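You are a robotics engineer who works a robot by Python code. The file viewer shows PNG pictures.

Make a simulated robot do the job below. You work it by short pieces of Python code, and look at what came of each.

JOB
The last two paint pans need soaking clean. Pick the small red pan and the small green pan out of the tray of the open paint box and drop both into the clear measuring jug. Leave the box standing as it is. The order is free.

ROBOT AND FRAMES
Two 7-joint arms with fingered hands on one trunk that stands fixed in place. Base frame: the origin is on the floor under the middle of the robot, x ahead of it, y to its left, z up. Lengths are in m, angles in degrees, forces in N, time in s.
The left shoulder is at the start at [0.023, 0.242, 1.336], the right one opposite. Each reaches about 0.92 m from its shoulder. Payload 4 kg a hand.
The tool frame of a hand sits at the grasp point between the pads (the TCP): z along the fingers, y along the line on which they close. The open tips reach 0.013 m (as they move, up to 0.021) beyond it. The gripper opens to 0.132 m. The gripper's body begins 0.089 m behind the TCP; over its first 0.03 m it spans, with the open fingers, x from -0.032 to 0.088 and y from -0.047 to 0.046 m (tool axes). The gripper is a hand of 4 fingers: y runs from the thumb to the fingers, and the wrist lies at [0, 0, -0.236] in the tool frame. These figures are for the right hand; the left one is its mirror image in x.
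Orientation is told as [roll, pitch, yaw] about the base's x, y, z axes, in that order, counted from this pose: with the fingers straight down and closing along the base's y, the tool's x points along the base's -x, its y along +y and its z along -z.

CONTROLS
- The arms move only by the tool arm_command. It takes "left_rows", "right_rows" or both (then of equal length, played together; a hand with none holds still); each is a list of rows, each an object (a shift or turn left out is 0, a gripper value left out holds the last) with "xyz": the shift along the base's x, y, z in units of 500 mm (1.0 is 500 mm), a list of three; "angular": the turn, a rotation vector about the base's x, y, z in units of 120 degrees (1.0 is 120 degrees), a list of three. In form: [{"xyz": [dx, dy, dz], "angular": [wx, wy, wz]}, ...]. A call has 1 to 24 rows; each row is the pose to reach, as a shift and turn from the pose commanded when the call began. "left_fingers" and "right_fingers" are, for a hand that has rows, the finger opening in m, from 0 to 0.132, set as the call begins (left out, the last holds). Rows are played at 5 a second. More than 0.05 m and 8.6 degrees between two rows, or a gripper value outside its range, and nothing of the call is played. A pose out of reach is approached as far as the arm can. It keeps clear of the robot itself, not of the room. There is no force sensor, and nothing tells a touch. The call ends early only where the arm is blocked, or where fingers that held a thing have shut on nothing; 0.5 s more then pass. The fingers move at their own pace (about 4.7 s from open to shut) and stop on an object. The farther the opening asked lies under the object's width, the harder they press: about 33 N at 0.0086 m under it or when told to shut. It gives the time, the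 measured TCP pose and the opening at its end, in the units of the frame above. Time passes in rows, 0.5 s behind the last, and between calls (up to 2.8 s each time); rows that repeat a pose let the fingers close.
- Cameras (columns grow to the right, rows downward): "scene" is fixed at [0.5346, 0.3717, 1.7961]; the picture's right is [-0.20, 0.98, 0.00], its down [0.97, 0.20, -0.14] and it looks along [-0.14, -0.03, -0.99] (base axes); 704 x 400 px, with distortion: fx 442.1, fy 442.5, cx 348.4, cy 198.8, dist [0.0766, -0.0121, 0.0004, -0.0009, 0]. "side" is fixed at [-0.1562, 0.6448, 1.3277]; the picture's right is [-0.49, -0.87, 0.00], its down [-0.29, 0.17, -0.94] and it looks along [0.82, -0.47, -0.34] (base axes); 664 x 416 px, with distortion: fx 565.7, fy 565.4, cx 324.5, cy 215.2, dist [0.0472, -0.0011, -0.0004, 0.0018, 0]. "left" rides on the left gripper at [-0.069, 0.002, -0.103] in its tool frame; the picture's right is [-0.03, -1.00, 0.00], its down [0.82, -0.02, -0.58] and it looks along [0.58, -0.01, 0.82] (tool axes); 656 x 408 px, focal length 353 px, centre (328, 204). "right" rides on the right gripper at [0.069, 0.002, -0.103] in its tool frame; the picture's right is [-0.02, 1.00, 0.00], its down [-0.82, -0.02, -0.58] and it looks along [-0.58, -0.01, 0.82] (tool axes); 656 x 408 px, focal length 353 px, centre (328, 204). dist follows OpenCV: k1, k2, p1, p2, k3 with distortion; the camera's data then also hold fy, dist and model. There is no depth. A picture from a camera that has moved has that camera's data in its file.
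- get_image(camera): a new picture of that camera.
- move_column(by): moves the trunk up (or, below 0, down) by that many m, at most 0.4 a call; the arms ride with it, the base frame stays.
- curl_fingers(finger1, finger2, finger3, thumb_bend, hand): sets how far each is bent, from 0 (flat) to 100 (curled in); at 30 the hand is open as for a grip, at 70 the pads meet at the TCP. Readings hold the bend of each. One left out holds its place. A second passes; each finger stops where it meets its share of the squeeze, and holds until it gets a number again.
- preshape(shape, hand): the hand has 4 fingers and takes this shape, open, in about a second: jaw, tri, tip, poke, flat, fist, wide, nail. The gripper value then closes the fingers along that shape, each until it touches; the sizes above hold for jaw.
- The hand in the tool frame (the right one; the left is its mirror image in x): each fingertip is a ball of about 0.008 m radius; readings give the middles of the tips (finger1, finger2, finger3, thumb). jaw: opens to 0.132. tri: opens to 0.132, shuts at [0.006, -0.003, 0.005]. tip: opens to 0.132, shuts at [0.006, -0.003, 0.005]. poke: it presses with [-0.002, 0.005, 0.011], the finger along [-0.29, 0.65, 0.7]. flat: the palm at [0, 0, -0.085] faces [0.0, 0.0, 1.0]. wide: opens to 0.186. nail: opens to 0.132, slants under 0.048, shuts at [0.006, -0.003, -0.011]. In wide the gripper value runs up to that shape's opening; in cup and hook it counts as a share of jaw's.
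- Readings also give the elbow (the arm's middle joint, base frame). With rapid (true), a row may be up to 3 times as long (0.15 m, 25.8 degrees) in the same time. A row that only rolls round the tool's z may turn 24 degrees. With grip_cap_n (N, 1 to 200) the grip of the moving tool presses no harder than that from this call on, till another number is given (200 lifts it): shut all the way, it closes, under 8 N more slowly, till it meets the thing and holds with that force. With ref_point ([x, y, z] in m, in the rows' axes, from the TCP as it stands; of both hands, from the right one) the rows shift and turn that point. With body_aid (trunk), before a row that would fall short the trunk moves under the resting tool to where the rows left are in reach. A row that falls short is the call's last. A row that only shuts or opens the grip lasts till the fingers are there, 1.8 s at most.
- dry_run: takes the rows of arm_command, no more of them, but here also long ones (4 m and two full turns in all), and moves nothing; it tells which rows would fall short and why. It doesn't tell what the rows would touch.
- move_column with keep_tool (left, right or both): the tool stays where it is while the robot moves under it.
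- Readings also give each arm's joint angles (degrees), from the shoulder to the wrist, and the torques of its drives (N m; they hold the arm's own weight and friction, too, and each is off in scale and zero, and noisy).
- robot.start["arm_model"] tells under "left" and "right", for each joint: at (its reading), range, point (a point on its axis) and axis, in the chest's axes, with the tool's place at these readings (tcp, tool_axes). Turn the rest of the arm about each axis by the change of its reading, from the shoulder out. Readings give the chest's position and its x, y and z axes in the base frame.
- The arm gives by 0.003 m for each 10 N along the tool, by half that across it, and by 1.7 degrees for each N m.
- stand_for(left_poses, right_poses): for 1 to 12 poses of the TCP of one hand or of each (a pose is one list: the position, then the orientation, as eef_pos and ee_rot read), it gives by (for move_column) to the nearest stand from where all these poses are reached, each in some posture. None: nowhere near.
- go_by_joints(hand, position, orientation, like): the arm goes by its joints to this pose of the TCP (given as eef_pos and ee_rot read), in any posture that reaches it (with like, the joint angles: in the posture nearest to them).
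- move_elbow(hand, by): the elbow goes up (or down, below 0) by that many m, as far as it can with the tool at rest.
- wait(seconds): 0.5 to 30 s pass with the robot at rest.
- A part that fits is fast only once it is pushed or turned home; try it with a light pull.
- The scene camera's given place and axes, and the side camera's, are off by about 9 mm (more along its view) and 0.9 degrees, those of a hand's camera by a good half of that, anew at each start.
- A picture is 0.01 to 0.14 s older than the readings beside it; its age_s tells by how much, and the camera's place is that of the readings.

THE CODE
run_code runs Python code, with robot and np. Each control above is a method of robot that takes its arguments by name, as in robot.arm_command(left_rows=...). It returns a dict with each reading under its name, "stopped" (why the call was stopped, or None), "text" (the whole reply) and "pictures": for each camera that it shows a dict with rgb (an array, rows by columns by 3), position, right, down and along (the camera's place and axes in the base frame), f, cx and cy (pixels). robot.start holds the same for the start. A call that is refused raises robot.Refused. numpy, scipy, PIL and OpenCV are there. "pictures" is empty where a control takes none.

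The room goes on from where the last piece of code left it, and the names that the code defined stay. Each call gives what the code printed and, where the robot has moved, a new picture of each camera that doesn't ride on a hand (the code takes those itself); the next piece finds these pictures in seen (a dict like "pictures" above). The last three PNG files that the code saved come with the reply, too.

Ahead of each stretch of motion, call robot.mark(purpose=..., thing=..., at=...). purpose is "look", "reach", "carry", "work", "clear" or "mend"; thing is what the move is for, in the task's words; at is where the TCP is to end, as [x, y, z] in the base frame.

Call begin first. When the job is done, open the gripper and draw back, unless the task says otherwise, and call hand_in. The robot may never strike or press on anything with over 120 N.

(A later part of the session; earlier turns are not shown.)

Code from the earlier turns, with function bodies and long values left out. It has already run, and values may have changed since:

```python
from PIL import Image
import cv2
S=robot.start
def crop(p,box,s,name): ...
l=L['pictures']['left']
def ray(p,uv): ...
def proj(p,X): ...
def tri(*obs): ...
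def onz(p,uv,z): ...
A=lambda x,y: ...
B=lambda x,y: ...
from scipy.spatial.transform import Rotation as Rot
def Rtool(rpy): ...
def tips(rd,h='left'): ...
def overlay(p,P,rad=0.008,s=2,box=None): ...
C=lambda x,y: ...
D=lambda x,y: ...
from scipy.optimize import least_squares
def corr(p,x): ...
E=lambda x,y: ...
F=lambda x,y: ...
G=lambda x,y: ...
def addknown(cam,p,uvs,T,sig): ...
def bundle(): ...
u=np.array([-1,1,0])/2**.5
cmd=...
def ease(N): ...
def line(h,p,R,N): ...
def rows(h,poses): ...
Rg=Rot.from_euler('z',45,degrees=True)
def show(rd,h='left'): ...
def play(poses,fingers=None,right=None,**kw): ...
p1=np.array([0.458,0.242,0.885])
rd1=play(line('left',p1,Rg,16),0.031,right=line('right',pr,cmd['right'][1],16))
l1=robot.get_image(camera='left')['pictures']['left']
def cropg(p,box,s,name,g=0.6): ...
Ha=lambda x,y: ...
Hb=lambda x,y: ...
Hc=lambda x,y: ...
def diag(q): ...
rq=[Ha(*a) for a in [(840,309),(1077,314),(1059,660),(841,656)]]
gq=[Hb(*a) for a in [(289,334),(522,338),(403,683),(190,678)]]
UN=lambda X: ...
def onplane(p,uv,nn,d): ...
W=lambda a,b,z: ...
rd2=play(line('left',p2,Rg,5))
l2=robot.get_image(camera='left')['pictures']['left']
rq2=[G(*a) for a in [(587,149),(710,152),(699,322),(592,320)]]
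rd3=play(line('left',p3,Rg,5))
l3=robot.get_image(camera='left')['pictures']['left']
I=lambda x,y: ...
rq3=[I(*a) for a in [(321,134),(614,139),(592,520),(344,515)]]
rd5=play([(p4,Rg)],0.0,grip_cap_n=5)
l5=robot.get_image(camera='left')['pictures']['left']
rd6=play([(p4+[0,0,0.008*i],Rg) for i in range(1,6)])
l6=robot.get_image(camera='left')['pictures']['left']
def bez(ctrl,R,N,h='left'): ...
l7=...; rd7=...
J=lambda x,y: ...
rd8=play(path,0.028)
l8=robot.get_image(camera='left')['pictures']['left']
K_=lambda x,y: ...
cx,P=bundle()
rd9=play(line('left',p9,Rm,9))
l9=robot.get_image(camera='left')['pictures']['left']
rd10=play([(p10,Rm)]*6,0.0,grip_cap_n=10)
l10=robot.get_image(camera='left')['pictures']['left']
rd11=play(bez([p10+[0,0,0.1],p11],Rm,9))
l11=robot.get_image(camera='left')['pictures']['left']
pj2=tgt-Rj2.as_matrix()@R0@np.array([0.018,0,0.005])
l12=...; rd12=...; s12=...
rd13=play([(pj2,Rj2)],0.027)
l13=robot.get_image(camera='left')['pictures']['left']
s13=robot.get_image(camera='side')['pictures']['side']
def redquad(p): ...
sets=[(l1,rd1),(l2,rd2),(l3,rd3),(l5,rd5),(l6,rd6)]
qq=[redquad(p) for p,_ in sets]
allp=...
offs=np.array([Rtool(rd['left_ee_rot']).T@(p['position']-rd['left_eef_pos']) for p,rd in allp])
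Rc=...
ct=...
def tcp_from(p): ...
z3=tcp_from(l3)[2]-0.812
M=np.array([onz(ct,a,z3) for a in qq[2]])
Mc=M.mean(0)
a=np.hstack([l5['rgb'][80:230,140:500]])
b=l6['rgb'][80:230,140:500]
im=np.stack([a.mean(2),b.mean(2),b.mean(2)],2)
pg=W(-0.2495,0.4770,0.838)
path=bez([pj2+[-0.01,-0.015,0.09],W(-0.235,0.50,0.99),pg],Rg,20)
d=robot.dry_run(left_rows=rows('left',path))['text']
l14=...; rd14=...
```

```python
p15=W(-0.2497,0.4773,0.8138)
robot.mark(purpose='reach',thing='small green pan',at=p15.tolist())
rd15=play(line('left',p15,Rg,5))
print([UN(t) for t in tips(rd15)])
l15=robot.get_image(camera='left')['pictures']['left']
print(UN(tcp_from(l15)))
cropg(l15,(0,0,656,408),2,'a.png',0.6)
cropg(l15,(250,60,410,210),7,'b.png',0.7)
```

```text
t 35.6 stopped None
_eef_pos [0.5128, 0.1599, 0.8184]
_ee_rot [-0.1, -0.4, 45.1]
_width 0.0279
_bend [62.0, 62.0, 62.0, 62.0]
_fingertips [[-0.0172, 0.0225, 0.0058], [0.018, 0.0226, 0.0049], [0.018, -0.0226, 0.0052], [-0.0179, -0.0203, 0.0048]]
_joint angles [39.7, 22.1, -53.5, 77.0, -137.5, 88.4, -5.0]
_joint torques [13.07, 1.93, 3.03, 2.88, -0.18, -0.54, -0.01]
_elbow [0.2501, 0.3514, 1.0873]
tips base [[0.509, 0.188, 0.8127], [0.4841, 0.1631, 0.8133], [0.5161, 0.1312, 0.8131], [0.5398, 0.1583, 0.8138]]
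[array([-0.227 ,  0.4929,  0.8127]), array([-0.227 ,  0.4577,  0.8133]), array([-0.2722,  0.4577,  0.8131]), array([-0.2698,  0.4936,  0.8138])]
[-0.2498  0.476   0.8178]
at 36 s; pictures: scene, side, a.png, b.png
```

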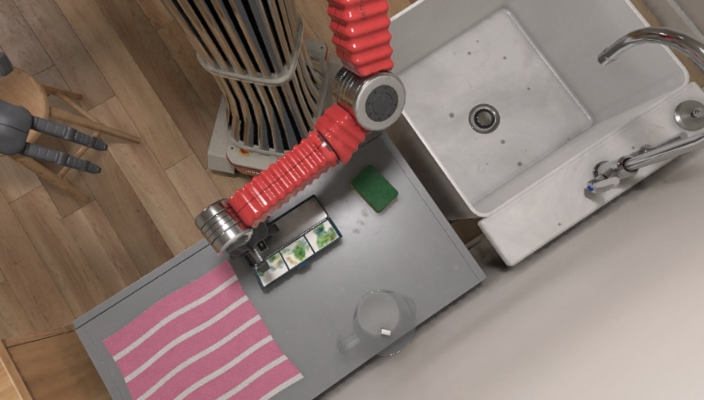

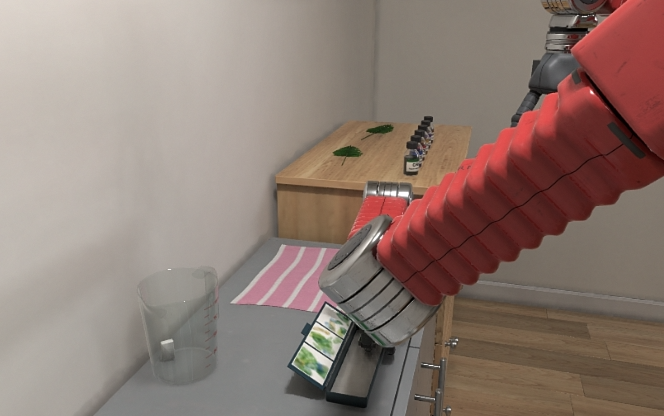

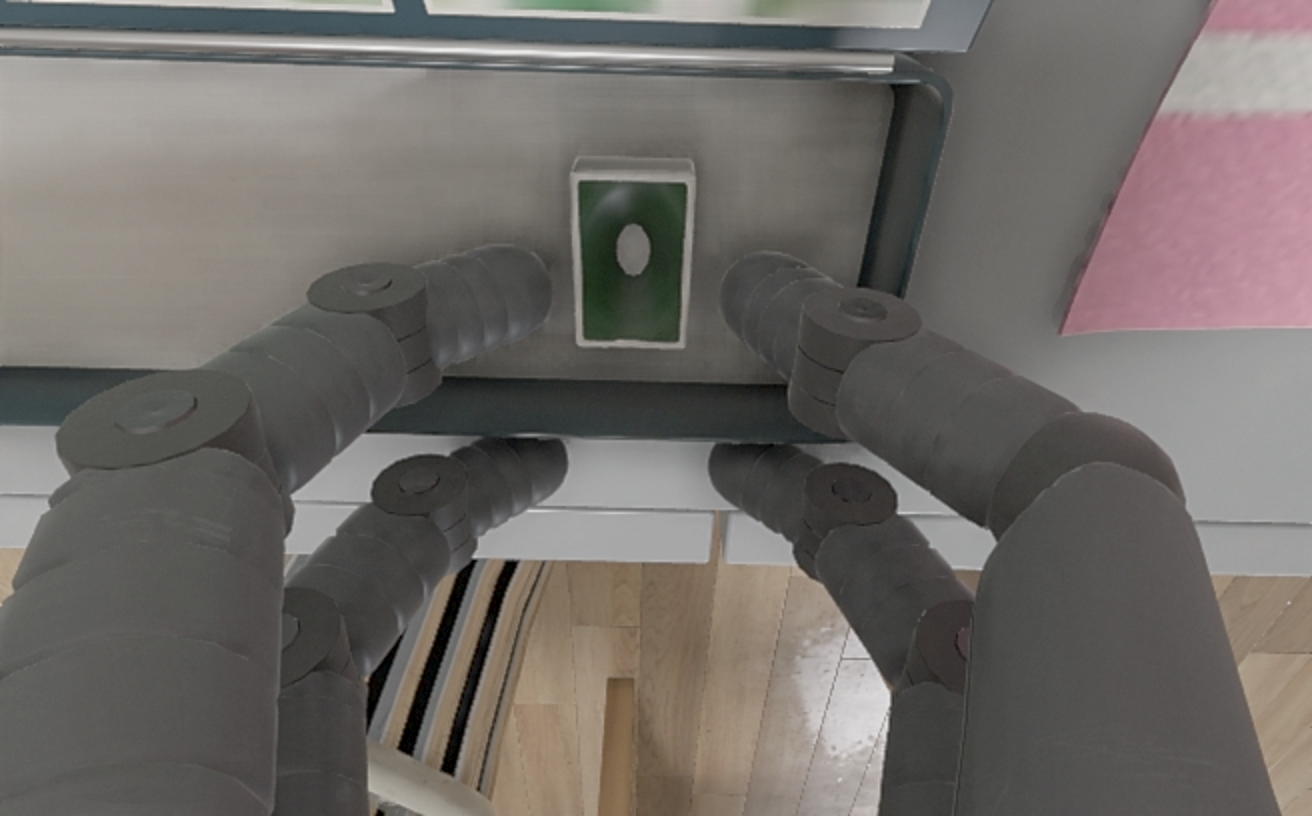

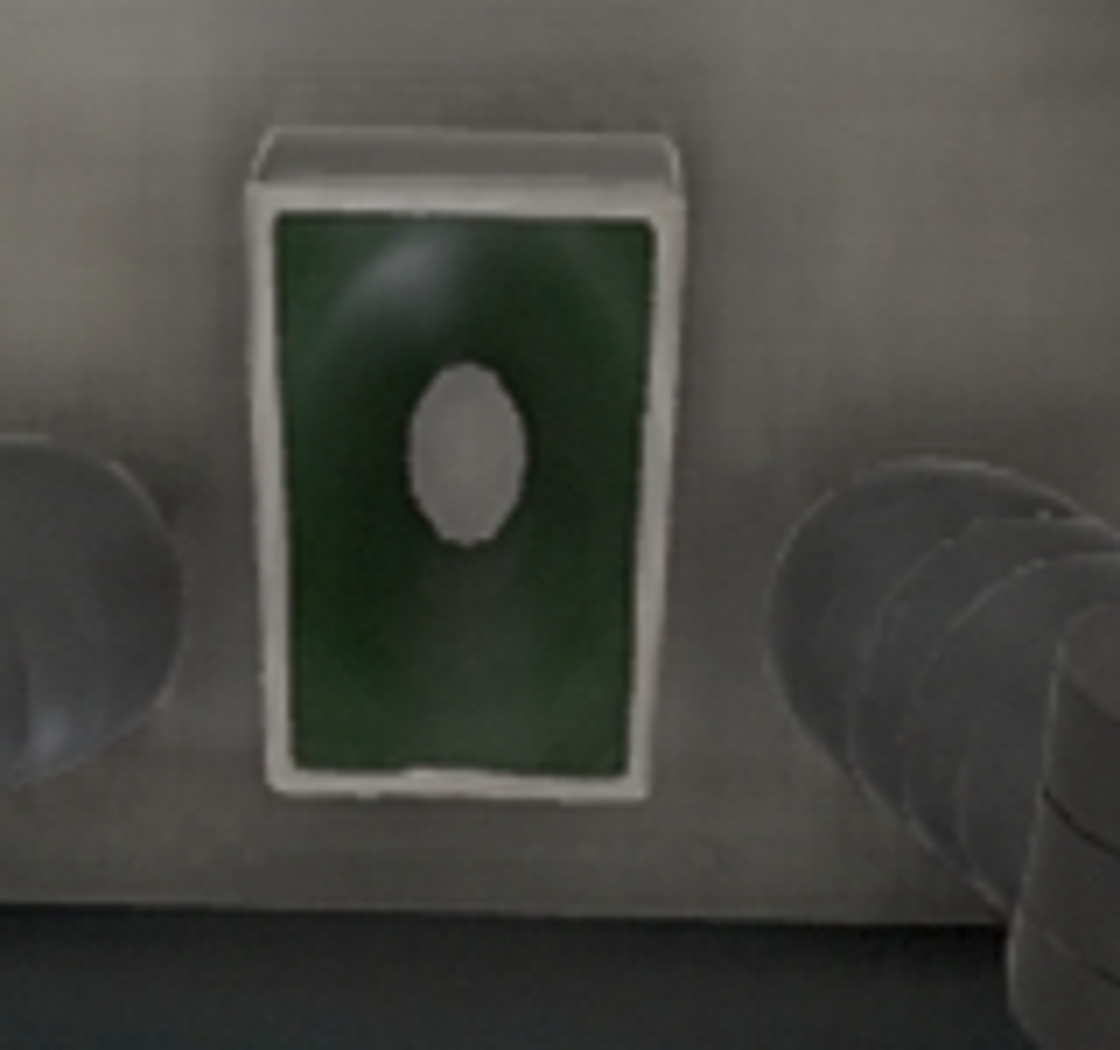

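```python
def outer(p,guess):
    # refine the pan's outer rim corners by edge fitting
    g=cv2.GaussianBlur(p['rgb'].astype(np.float32).mean(2),(0,0),0.5)
    from scipy.ndimage import map_coordinates
    q=np.array(guess);c=q.mean(0);L=[]
    for i in range(4):
        a,b=q[i],q[(i+1)%4];t=(b-a)/np.linalg.norm(b-a);nn=np.array([t[1],-t[0]]);nn*=np.sign(nn@((a+b)/2-c))
        Pp=[]
        for s in np.linspace(.12,.88,25):
            m=a+(b-a)*s;d=np.linspace(-1.8,1.8,37);pr=map_coordinates(g,[m[1]+d*nn[1],m[0]+d*nn[0]],order=3)
            w=np.clip(-np.diff(pr),0,None)**3
            if w.sum()>1e-3: Pp.append(m+nn*((d[1:]+d[:-1])/2@w)/w.sum())
        vx,vy,x0,y0=cv2.fitLine(np.array(Pp,np.float32),cv2.DIST_L1,0,.01,.01).ravel();L.append(np.cross([x0,y0,1],[x0+vx,y0+vy,1]))
    return np.array([(lambda x:x[:2]/x[2])(np.cross(L[i-1],L[i])) for i in range(4)])
Ka=lambda x,y:(250+(x+.5)/7-.5,40+(y+.5)/7-.5)
Kb=lambda x,y:(250+(x+.5)/7-.5,60+(y+.5)/7-.5)
O={'l1':outer(l1,rq),'l2':outer(l2,rq2),'l3':outer(l3,rq3),'l14':outer(l14,[Ka(*a) for a in [(307,205),(694,213),(664,773),(325,768)]]),'l15':outer(l15,[Kb(*a) for a in [(246,180),(686,190),(648,803),(269,798)]])}
def fitpan(q,w=0.019,L=0.030):
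    M=np.array([[-L/2,w/2,0],[-L/2,-w/2,0],[L/2,-w/2,0],[L/2,w/2,0]])
    o=least_squares(lambda x:(proj(ct,Rot.from_rotvec([0,0,x[3]]).apply(M)+x[:3])-q).ravel(),[-.025,0,0,0]);return o.x,np.abs(o.fun).max()
for k,q_ in O.items():
    x,e=fitpan(q_);X=[onz(ct,a,x[2]) for a in q_]
    print(k,x,e,np.array([np.linalg.norm(X[i]-X[i-1]) for i in range(4)])*1000)
```

```text
l1 [-0.0062 -0.0028  0.0722 -0.0002] 0.3269297737013517 [29.914  19.2468 29.8568 19.0604]
l2 [-0.0261 -0.0005  0.0112  0.0066] 1.0006453174966623 [30.367  19.0234 29.5984 19.0241]
l3 [-0.0245  0.0011 -0.0112 -0.0032] 0.7549482981127085 [30.0549 19.1482 29.705  19.1243]
l14 [-0.0242  0.0005  0.0237  0.0012] 0.5088534782794341 [30.3768 18.7159 29.8828 18.9617]
l15 [-0.0244  0.0017  0.0046  0.0068] 0.45455320493616114 [30.0322 18.8201 30.1768 18.9439]
at 36 s; pictures: none, as the robot has not moved
```

```python
from scipy.ndimage import map_coordinates
def hline(p,y0,cols,sign,half=4):
    g=cv2.GaussianBlur(p['rgb'].astype(np.float32).mean(2),(0,0),0.5);ys=[]
    for x in cols:
        d=np.linspace(-half,half,20*half+1)+y0+(x-320)*0.022;pr=map_coordinates(g,[d,np.full_like(d,x)],order=3,mode='nearest')
        w=np.clip(sign*np.diff(pr),0,None)**4;ys.append((d[1:]+d[:-1])/2@w/w.sum())
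    f=np.polyfit(cols,ys,1);return np.polyval(f,320),f[0]
def boxpose(p,yl,yf,yr,colsl):
    a=hline(p,yl,colsl,-1,3);b=hline(p,yf,np.arange(285,360),-1);c=hline(p,yr,np.arange(290,350),1);return a,b,c
BP={'l3':boxpose(l3,16.5,215,249,np.r_[240:315,350:420]),'l5':boxpose(l5,20,217.5,252.5,np.r_[240:318,355:420]),
'l15':boxpose(l15,10,190,219,np.r_[230:420]),'l2':boxpose(l2,-0.5,178,205,np.r_[450:560]),'l14':boxpose(l14,3.5,166.5,190.5,np.r_[260:430])}
for k,v in BP.items():
    t=[(lambda o,d:d[0]/d[2])(*ray(ct,(320,a[0]))) for a in v];print(k,np.array(v).T,np.array(t),'dist',0.0665/(t[2]-t[0]))
print([rd['left_ee_rot'] for rd in (rd2,rd3,rd5,rd14,rd15)])
```

```text
l3 [[ 16.0931 214.1835 249.6607]
 [  0.023    0.0194   0.0143]] [0.1258 0.7497 0.9188] dist 0.08386623621236008
l5 [[ 19.2694 216.5444 250.7418]
 [  0.0236   0.0201  -0.0206]] [0.133  0.7601 0.9243] dist 0.08403458211389052
l15 [[  9.6308 190.0303 219.5711]
 [  0.0312   0.0219   0.02  ]] [0.1115 0.6479 0.7737] dist 0.10041243974110496
l2 [[ -0.9766 177.5451 205.0067]
 [  0.0239   0.0222   0.0219]] [0.0885 0.5989 0.7098] dist 0.10702513799072164
l14 [[  3.0708 166.1228 190.845 ]
 [  0.0213   0.0184   0.0218]] [0.0972 0.5561 0.6512] dist 0.12004023078557964
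[[0.1, -0.3, 44.6], [0.1, -0.2, 44.6], [0.0, -0.3, 44.7], [-0.2, 0.0, 44.7], [-0.1, -0.4, 45.1]]
at 36 s; pictures: none, as the robot has not moved
```

```python
robot.mark(purpose='reach',thing='small green pan',at=p15.tolist())
rd16=play([(p15,Rg)],0.0,grip_cap_n=5)
l16=robot.get_image(camera='left')['pictures']['left']
print(UN(tcp_from(l16)))
cropg(l16,(0,0,656,408),2,'a.png',0.6)
cropg(l16,(250,60,410,210),7,'b.png',0.7)
```

```text
t 37.1 stopped None
_eef_pos [0.5151, 0.159, 0.8169]
_ee_rot [-0.7, -0.4, 45.0]
_width 0.0102
_bend [65.0, 70.0, 71.0, 66.0]
_fingertips [[-0.0179, 0.0171, 0.004], [0.0179, 0.006, 0.005], [0.0189, -0.005, 0.0058], [-0.0178, -0.0142, 0.005]]
_joint angles [39.5, 22.2, -53.4, 77.3, -137.5, 87.9, -5.1]
_joint torques [12.18, 2.79, 2.66, 2.07, 0.07, 0.56, 0.0]
_elbow [0.2469, 0.3542, 1.0875]
tips base [[0.5157, 0.1837, 0.8128], [0.4983, 0.1506, 0.8117], [0.5053, 0.1421, 0.811], [0.5378, 0.1615, 0.8122]]
[-0.2512  0.477   0.8181]
at 37 s; pictures: scene, side, a.png, b.png
```

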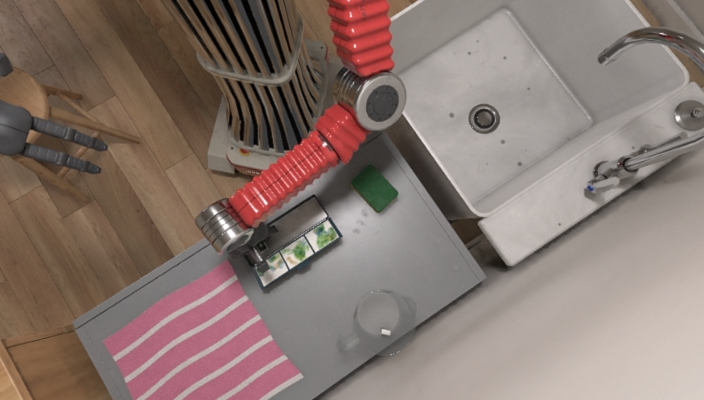

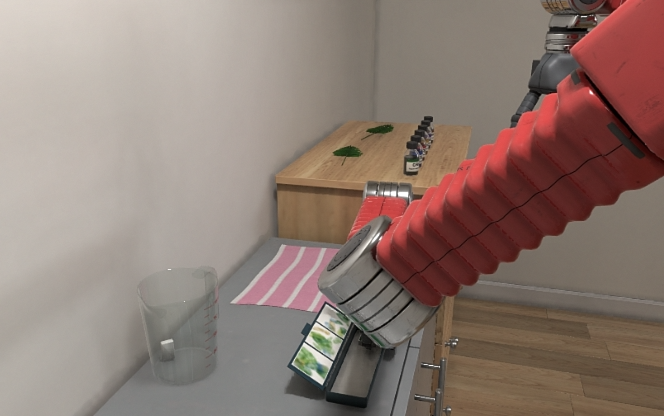

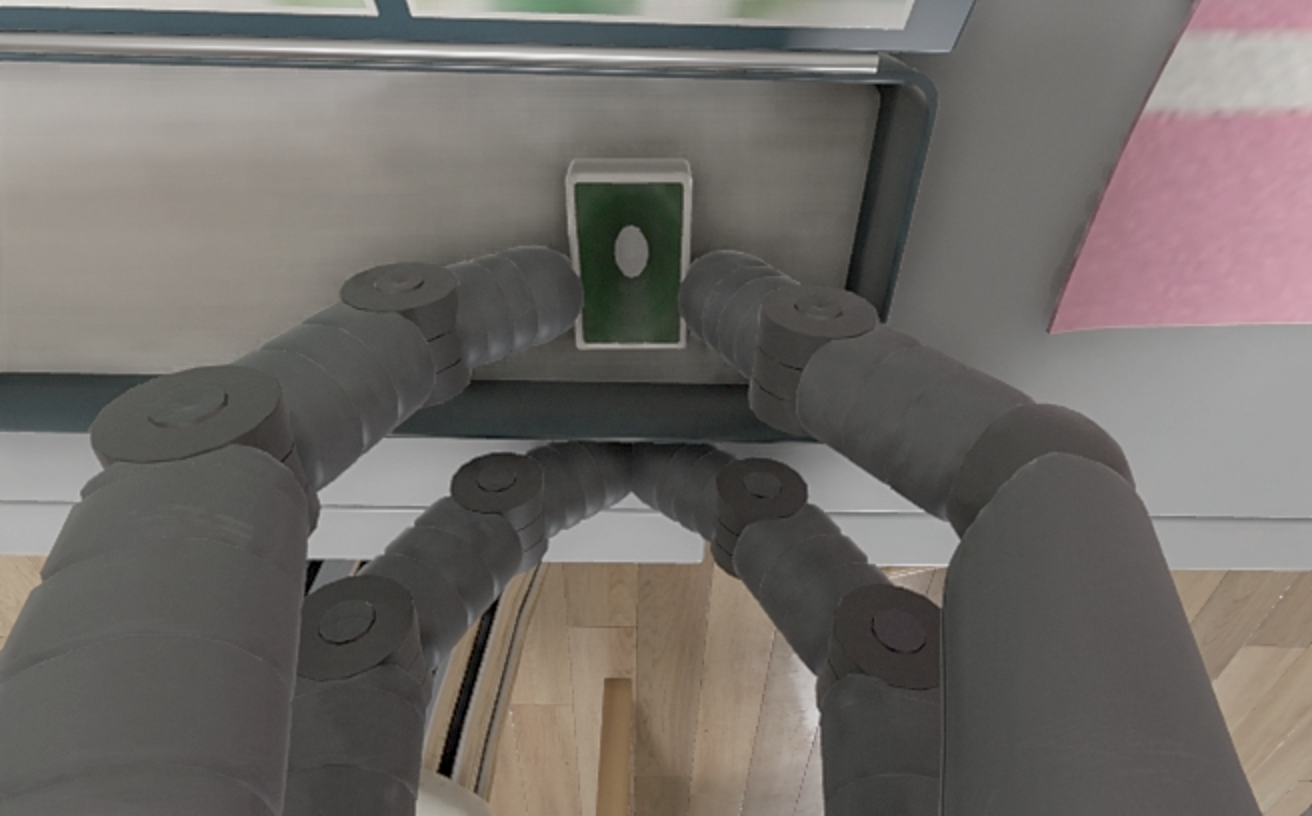

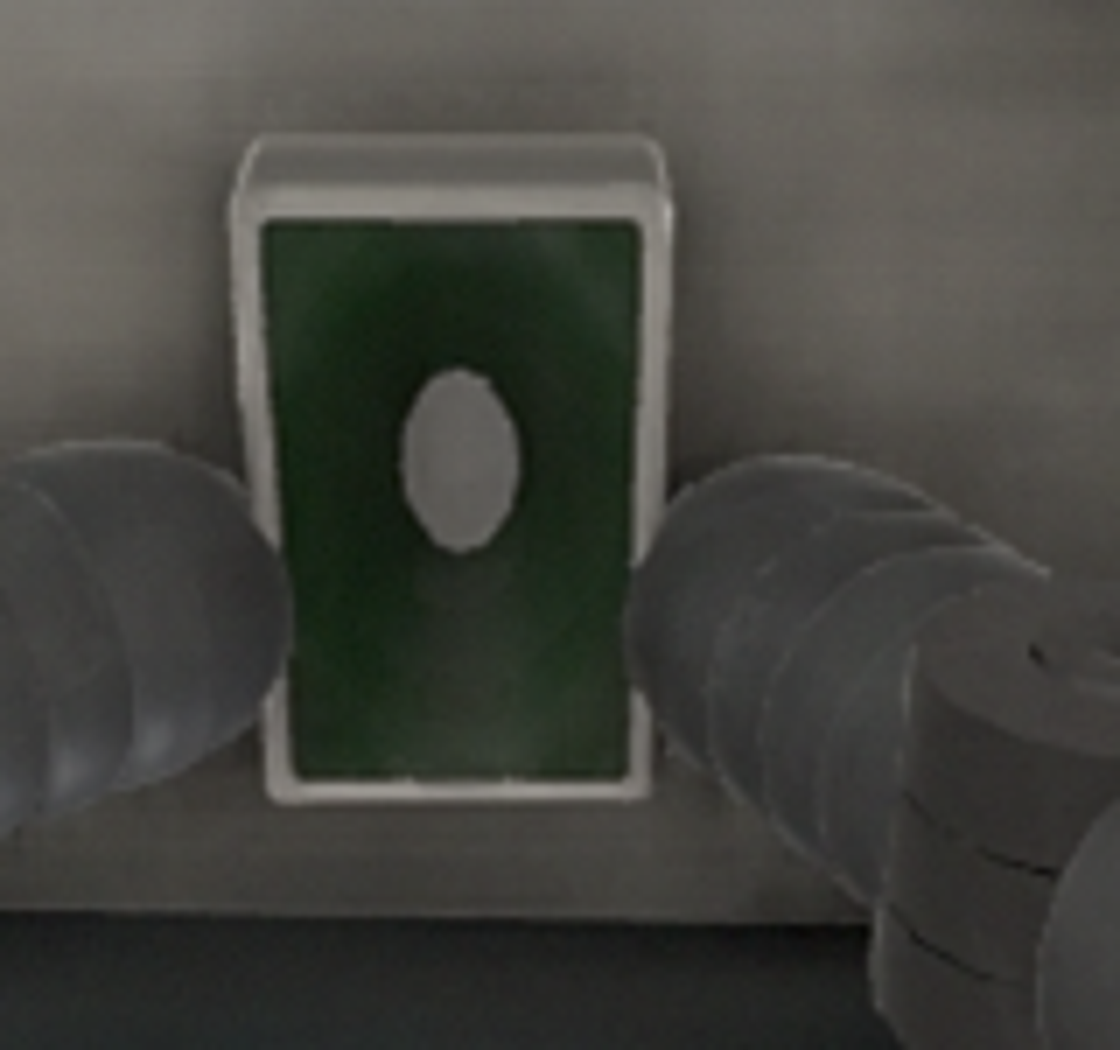

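```python
robot.mark(purpose='carry',thing='small green pan',at=(p15+[0,0,0.025]).tolist())
rd17=play([(p15+[0,0,0.025/3*i],Rg) for i in range(1,4)],grip_cap_n=3.5)
g=robot.get_image(camera='left');l17=g['pictures']['left'];print(g['text'],l17['age_s'])
print(UN(tcp_from(l17)))
cropg(l17,(0,0,656,408),2,'a.png',0.6)
cropg(l17,(250,60,410,210),7,'b.png',0.7)
def anag(p,q,name):
    a=p['rgb'][60:210,160:480];b=q['rgb'][60:210,160:480]
    im=np.stack([a.mean(2),b.mean(2),b.mean(2)],2)
    Image.fromarray((255*(im/255)**.5).astype(np.uint8)).resize((1280,600),Image.BICUBIC).save(name)
anag(l16,l17,'c.png')
```

```text
t 38.1 stopped None
_eef_pos [0.5119, 0.1612, 0.8368]
_ee_rot [-0.2, 0.0, 45.1]
_width 0.0086
_bend [64.0, 70.0, 71.0, 67.0]
_fingertips [[-0.018, 0.018, 0.005], [0.0179, 0.006, 0.005], [0.0189, -0.005, 0.0058], [-0.0178, -0.0142, 0.005]]
_joint angles [40.3, 23.3, -52.9, 80.3, -136.2, 91.0, -4.0]
_joint torques [17.84, 1.63, 5.3, 4.64, -0.03, 0.1, -0.01]
_elbow [0.2531, 0.3616, 1.0905]
tips base [[0.5119, 0.1866, 0.8317], [0.495, 0.1527, 0.8318], [0.5021, 0.1443, 0.831], [0.5345, 0.1638, 0.8318]]
taken 0.038
[-0.248   0.4761  0.837 ]
at 38 s; pictures: scene, side, a.png, b.png, c.png
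```

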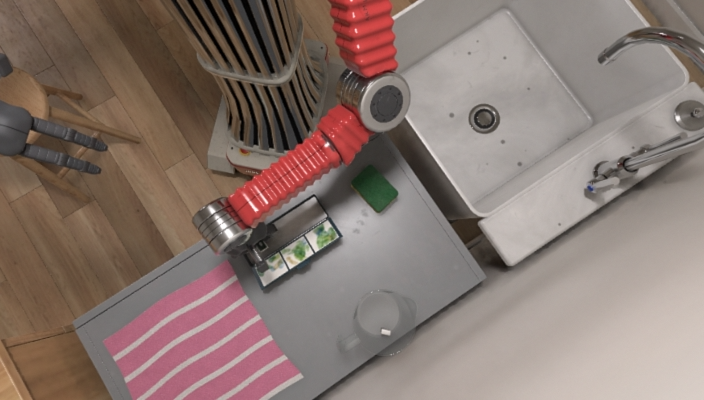

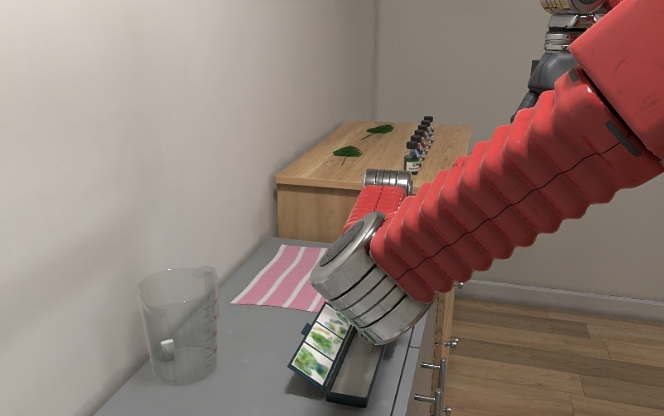

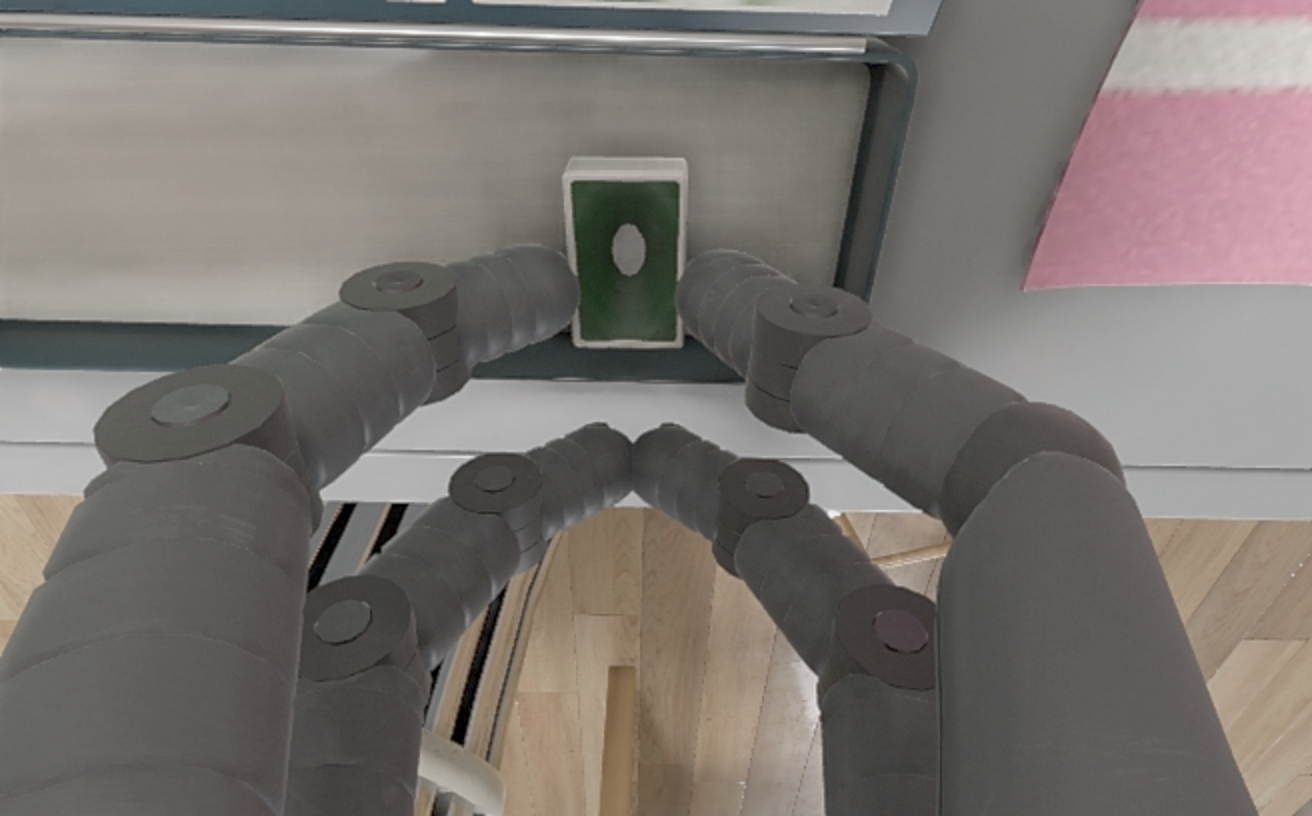

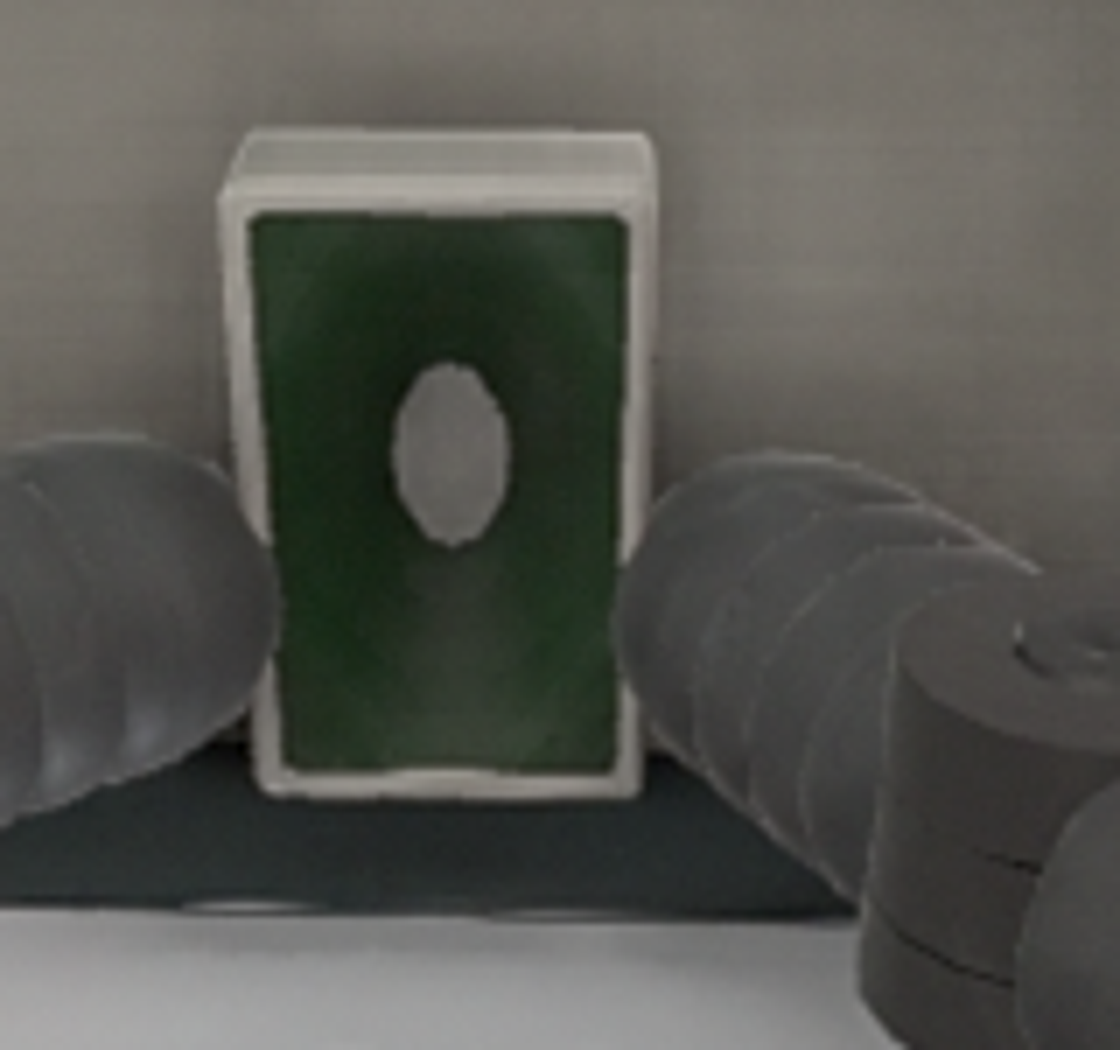

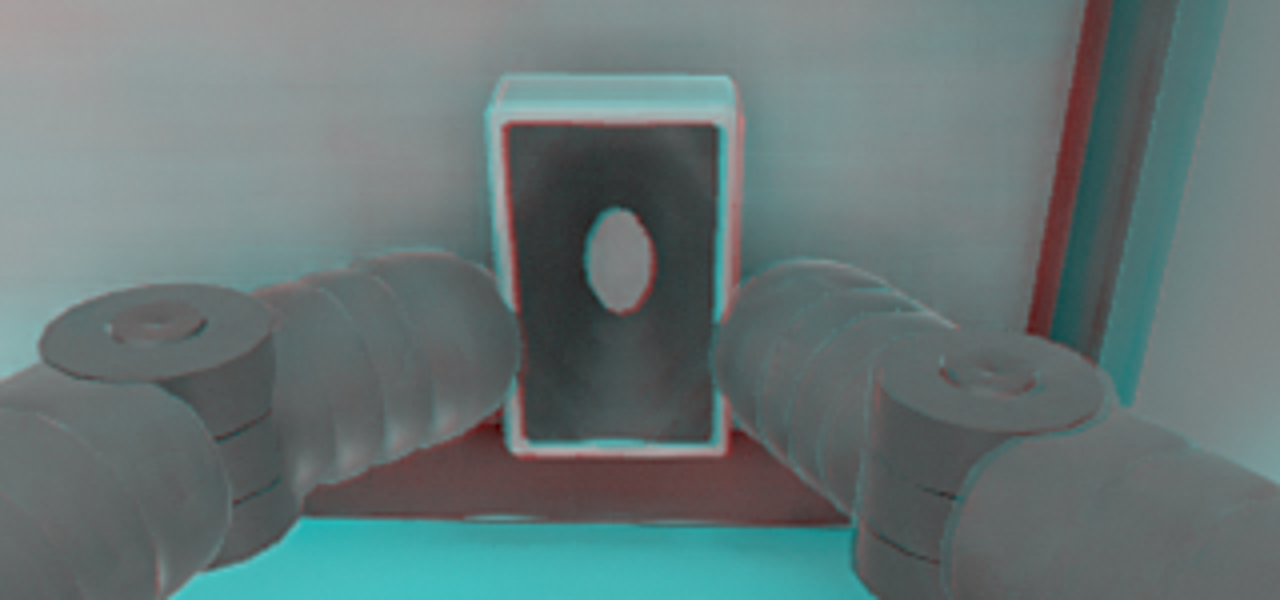

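```python
def blob(p,c):
    g=cv2.resize(p['rgb'].astype(np.float32)[...,2],None,fx=8,fy=8,interpolation=cv2.INTER_CUBIC)
    x,y=int(c[0]*8),int(c[1]*8);w=g[y-130:y+130,x-95:x+95];t=(np.median(w[110:150,80:110])+np.percentile(w,25))/2
    nl,lab,st,ce=cv2.connectedComponentsWithStats((w>t).astype(np.uint8));i=lab[130,95];return (ce[i]+[x-95,y-130])/8,st[i,4]/64
for p in (l15,l16,l17): print(blob(p,(315,125)))
def topedge(p,cols,y0):
    g=cv2.GaussianBlur(p['rgb'].astype(np.float32).mean(2),(0,0),0.5);ys=[]
    for x in cols:
        d=np.linspace(-5,5,101)+y0;pr=map_coordinates(g,[d,np.full_like(d,x)],order=3);w=np.clip(-np.diff(pr),0,None)**4;ys.append((d[1:]+d[:-1])/2@w/w.sum())
    return np.round(ys,2)
for p in (l16,l17): print(topedge(p,range(258,272,2),124),topedge(p,range(356,368,2),126))
for p in (l5,l6): print(topedge(p,range(258,272,2),144),topedge(p,range(364,376,2),147))
print(np.array(qq[4])-np.array(qq[3]))
a=np.vstack([l16['rgb'][110:185,220:400],l17['rgb'][110:185,220:400]])
Image.fromarray(np.clip((a.astype(float)-25)*3.2,0,255).astype(np.uint8)).resize((1260,1050),Image.BICUBIC).save('a.png')
```

```text
(array([316.6493, 124.8197]), np.float64(327.0625))
(array([315.7096, 125.7368]), np.float64(329.640625))
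(array([314.4458, 124.8535]), np.float64(325.078125))
[124.78 123.81 123.77 123.83 123.78 123.88 123.86] [126.77 126.21 126.06 125.97 126.19 126.2 ]
[122.77 122.68 122.68 122.68 122.8  122.84 122.88] [125.93 125.87 125.77 125.87 125.82 125.8 ]
[144.01 143.86 143.86 143.78 144.04 144.22 144.7 ] [147.8  147.02 146.97 146.82 146.92 146.72]
[143.32 143.07 142.96 142.92 143.78 143.82 143.86] [144.97 146.09 145.72 145.74 145.46 145.16]
[[ 0.1268 -1.186 ]
 [-0.3085 -1.2656]
 [-0.4387 -1.1453]
 [-0.001  -0.8239]]
at 38 s; pictures: a.png
```

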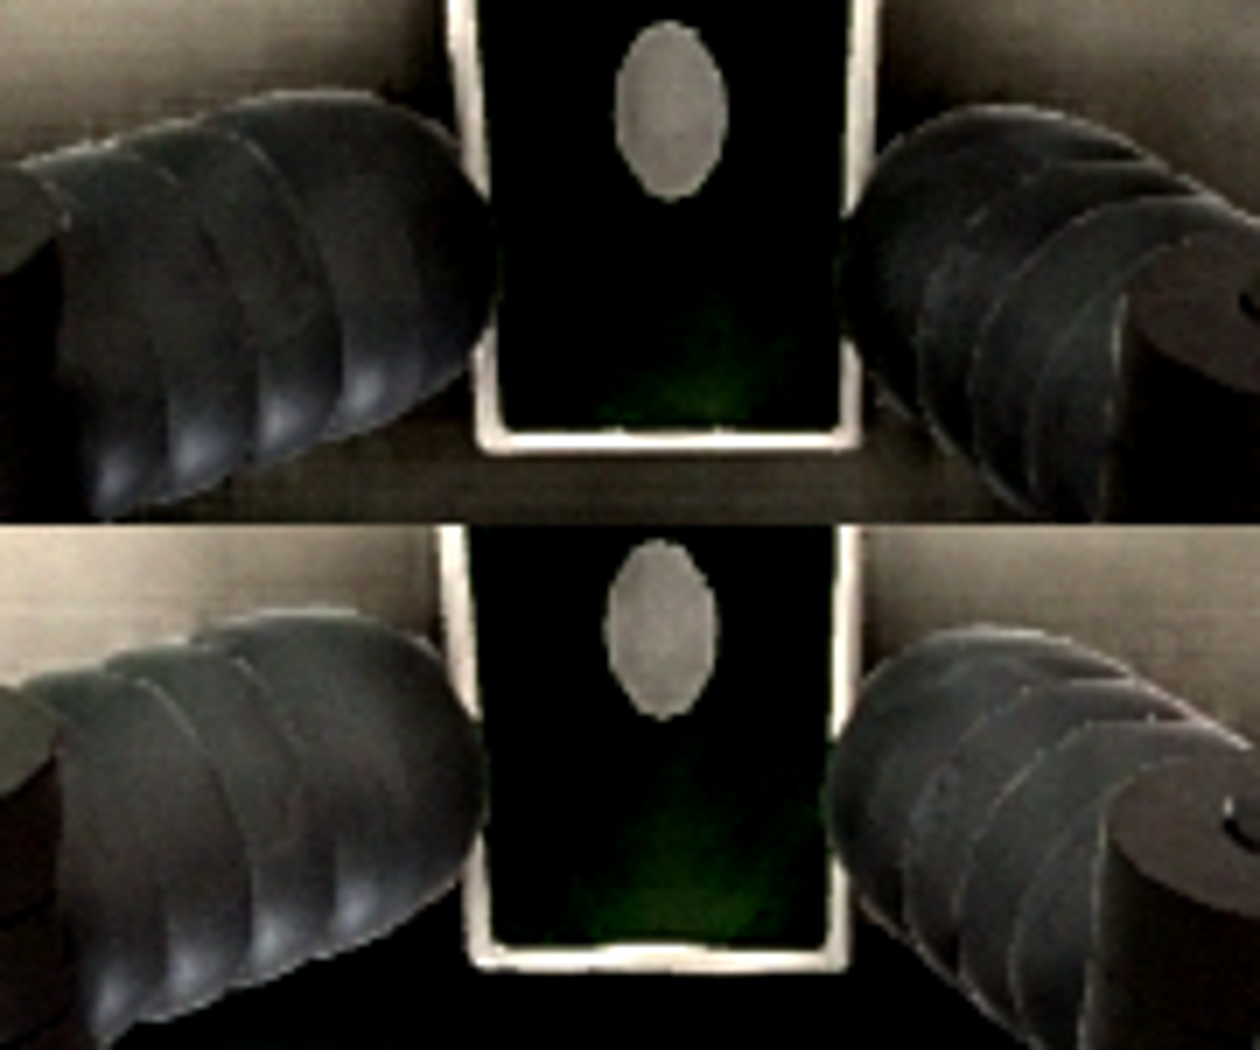

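```python
cropg(l17,(400,20,480,160),8,'a.png',0.6)
q17=outer(l17,[Kb(*a) for a in [(219,180),(660,180),(640,798),(254,798)]]);print(fitpan(q17),onz(ct,diag(q17),0.006))
g=l17['rgb'].astype(float)
for y in (55,85,115):
    x0=int(457-(y-45)*0.2);print(y,x0-10,g[y-1:y+2,x0-10:x0+6].mean((0,2)).round().astype(int))
# height of the end wall from two views with a wide base
c1=corr(l1,cx['left']);c1['position']=c1['position']+(p1+[0,0,-0.0005]-tcp_from(l1))
c2=corr(l14,cx['left']);c2['position']=c2['position']+(pg+[0,0,-0.0008]-tcp_from(l14))
for z in (0.812,0.814,0.816,0.818,0.820):
    print(z,'wall',UN(onz(c1,Hb(912,530),z))[0].round(4),UN(onz(c2,G(898,180),z))[0].round(4),'pan',UN(onz(c1,diag(gq),z))[0].round(4),UN(onz(c2,diag(O['l14']),z))[0].round(4))
```

```text
(array([-0.0248,  0.0027,  0.0041, -0.016 ]), np.float64(1.6382199232130574)) [-0.0236  0.0028  0.006 ]
55 445 [29 29 29 29 29 28 27 27 30 31 36 52 47 47 47 48]
85 439 [29 28 28 28 28 27 23 24 28 33 57 50 49 48 50 51]
115 433 [28 28 27 27 26 25 23 24 26 40 50 50 50 50 51 53]
0.812 wall -0.2991 -0.295 pan -0.2505 -0.2493
0.814 wall -0.2974 -0.2943 pan -0.2494 -0.2493
0.816 wall -0.2958 -0.2936 pan -0.2483 -0.2493
0.818 wall -0.2941 -0.2929 pan -0.2472 -0.2493
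0.82 wall -0.2925 -0.2922 pan -0.2461 -0.2494
at 38 s; pictures: a.png
```

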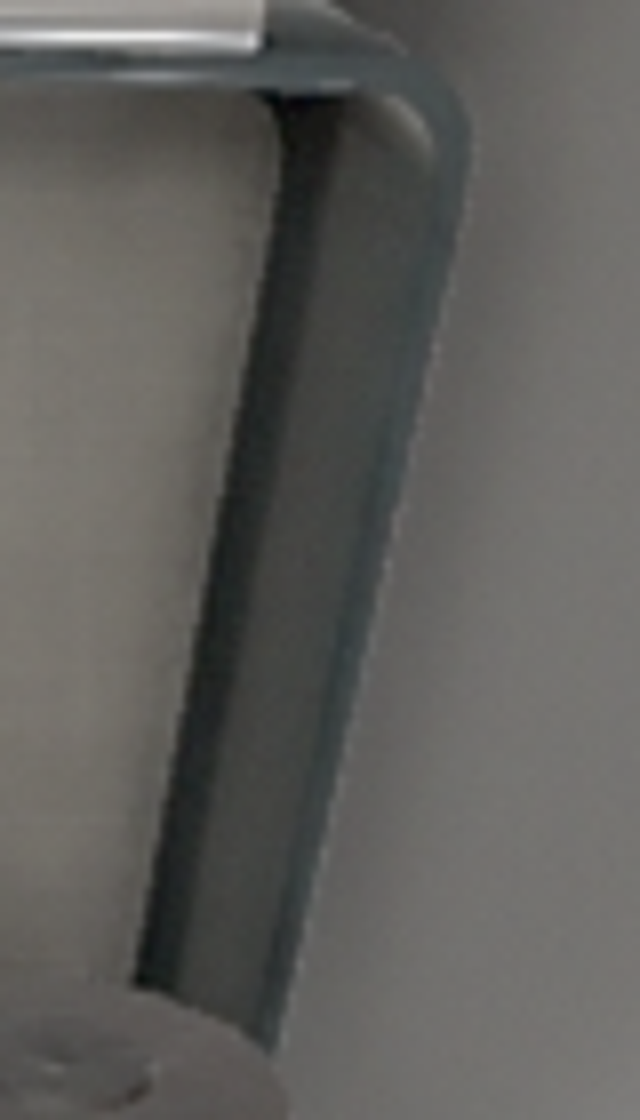

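```python
wy=onz(ct,(448.3,85),0.0174)[1]+0.0008;print('wall y in tool',wy)
du=wy-0.0028;print(du)
assert abs(du+0.0444)<0.002
du=(du-0.0444)/2
p17=cmd['left'][0].copy();ps=p17+u*du
robot.mark(purpose='work',thing='small green pan',at=(ps+[0,0,-0.010]).tolist())
rd18=play([(p17+u*du*0.6,Rg),(ps,Rg),(ps+[0,0,-0.004],Rg),(ps+[0,0,-0.010],Rg)])
l18=robot.get_image(camera='left')['pictures']['left']
print(UN(tcp_from(l18)))
cropg(l18,(0,0,656,408),2,'a.png',0.6)
cropg(l18,(250,60,410,210),7,'b.png',0.7)
anag(l17,l18,'c.png')
```

```text
wall y in tool -0.041240915522563114
-0.04404091552256311
t 39.2 stopped None
_eef_pos [0.5449, 0.1298, 0.8299]
_ee_rot [-0.2, -0.1, 45.1]
_width 0.0087
_bend [64.0, 70.0, 71.0, 67.0]
_fingertips [[-0.018, 0.018, 0.005], [0.0179, 0.006, 0.005], [0.0189, -0.005, 0.0058], [-0.0183, -0.0124, 0.0054]]
_joint angles [44.7, 16.3, -54.6, 68.7, -137.0, 88.2, -6.0]
_joint torques [16.7, -0.13, 3.85, 4.21, -0.09, -0.17, 0.01]
_elbow [0.2758, 0.3162, 1.0994]
tips base [[0.5449, 0.1552, 0.8249], [0.528, 0.1213, 0.8248], [0.5351, 0.1129, 0.8241], [0.5666, 0.134, 0.8246]]
[-0.2939  0.4764  0.8312]
at 39 s; pictures: scene, side, a.png, b.png, c.png
```

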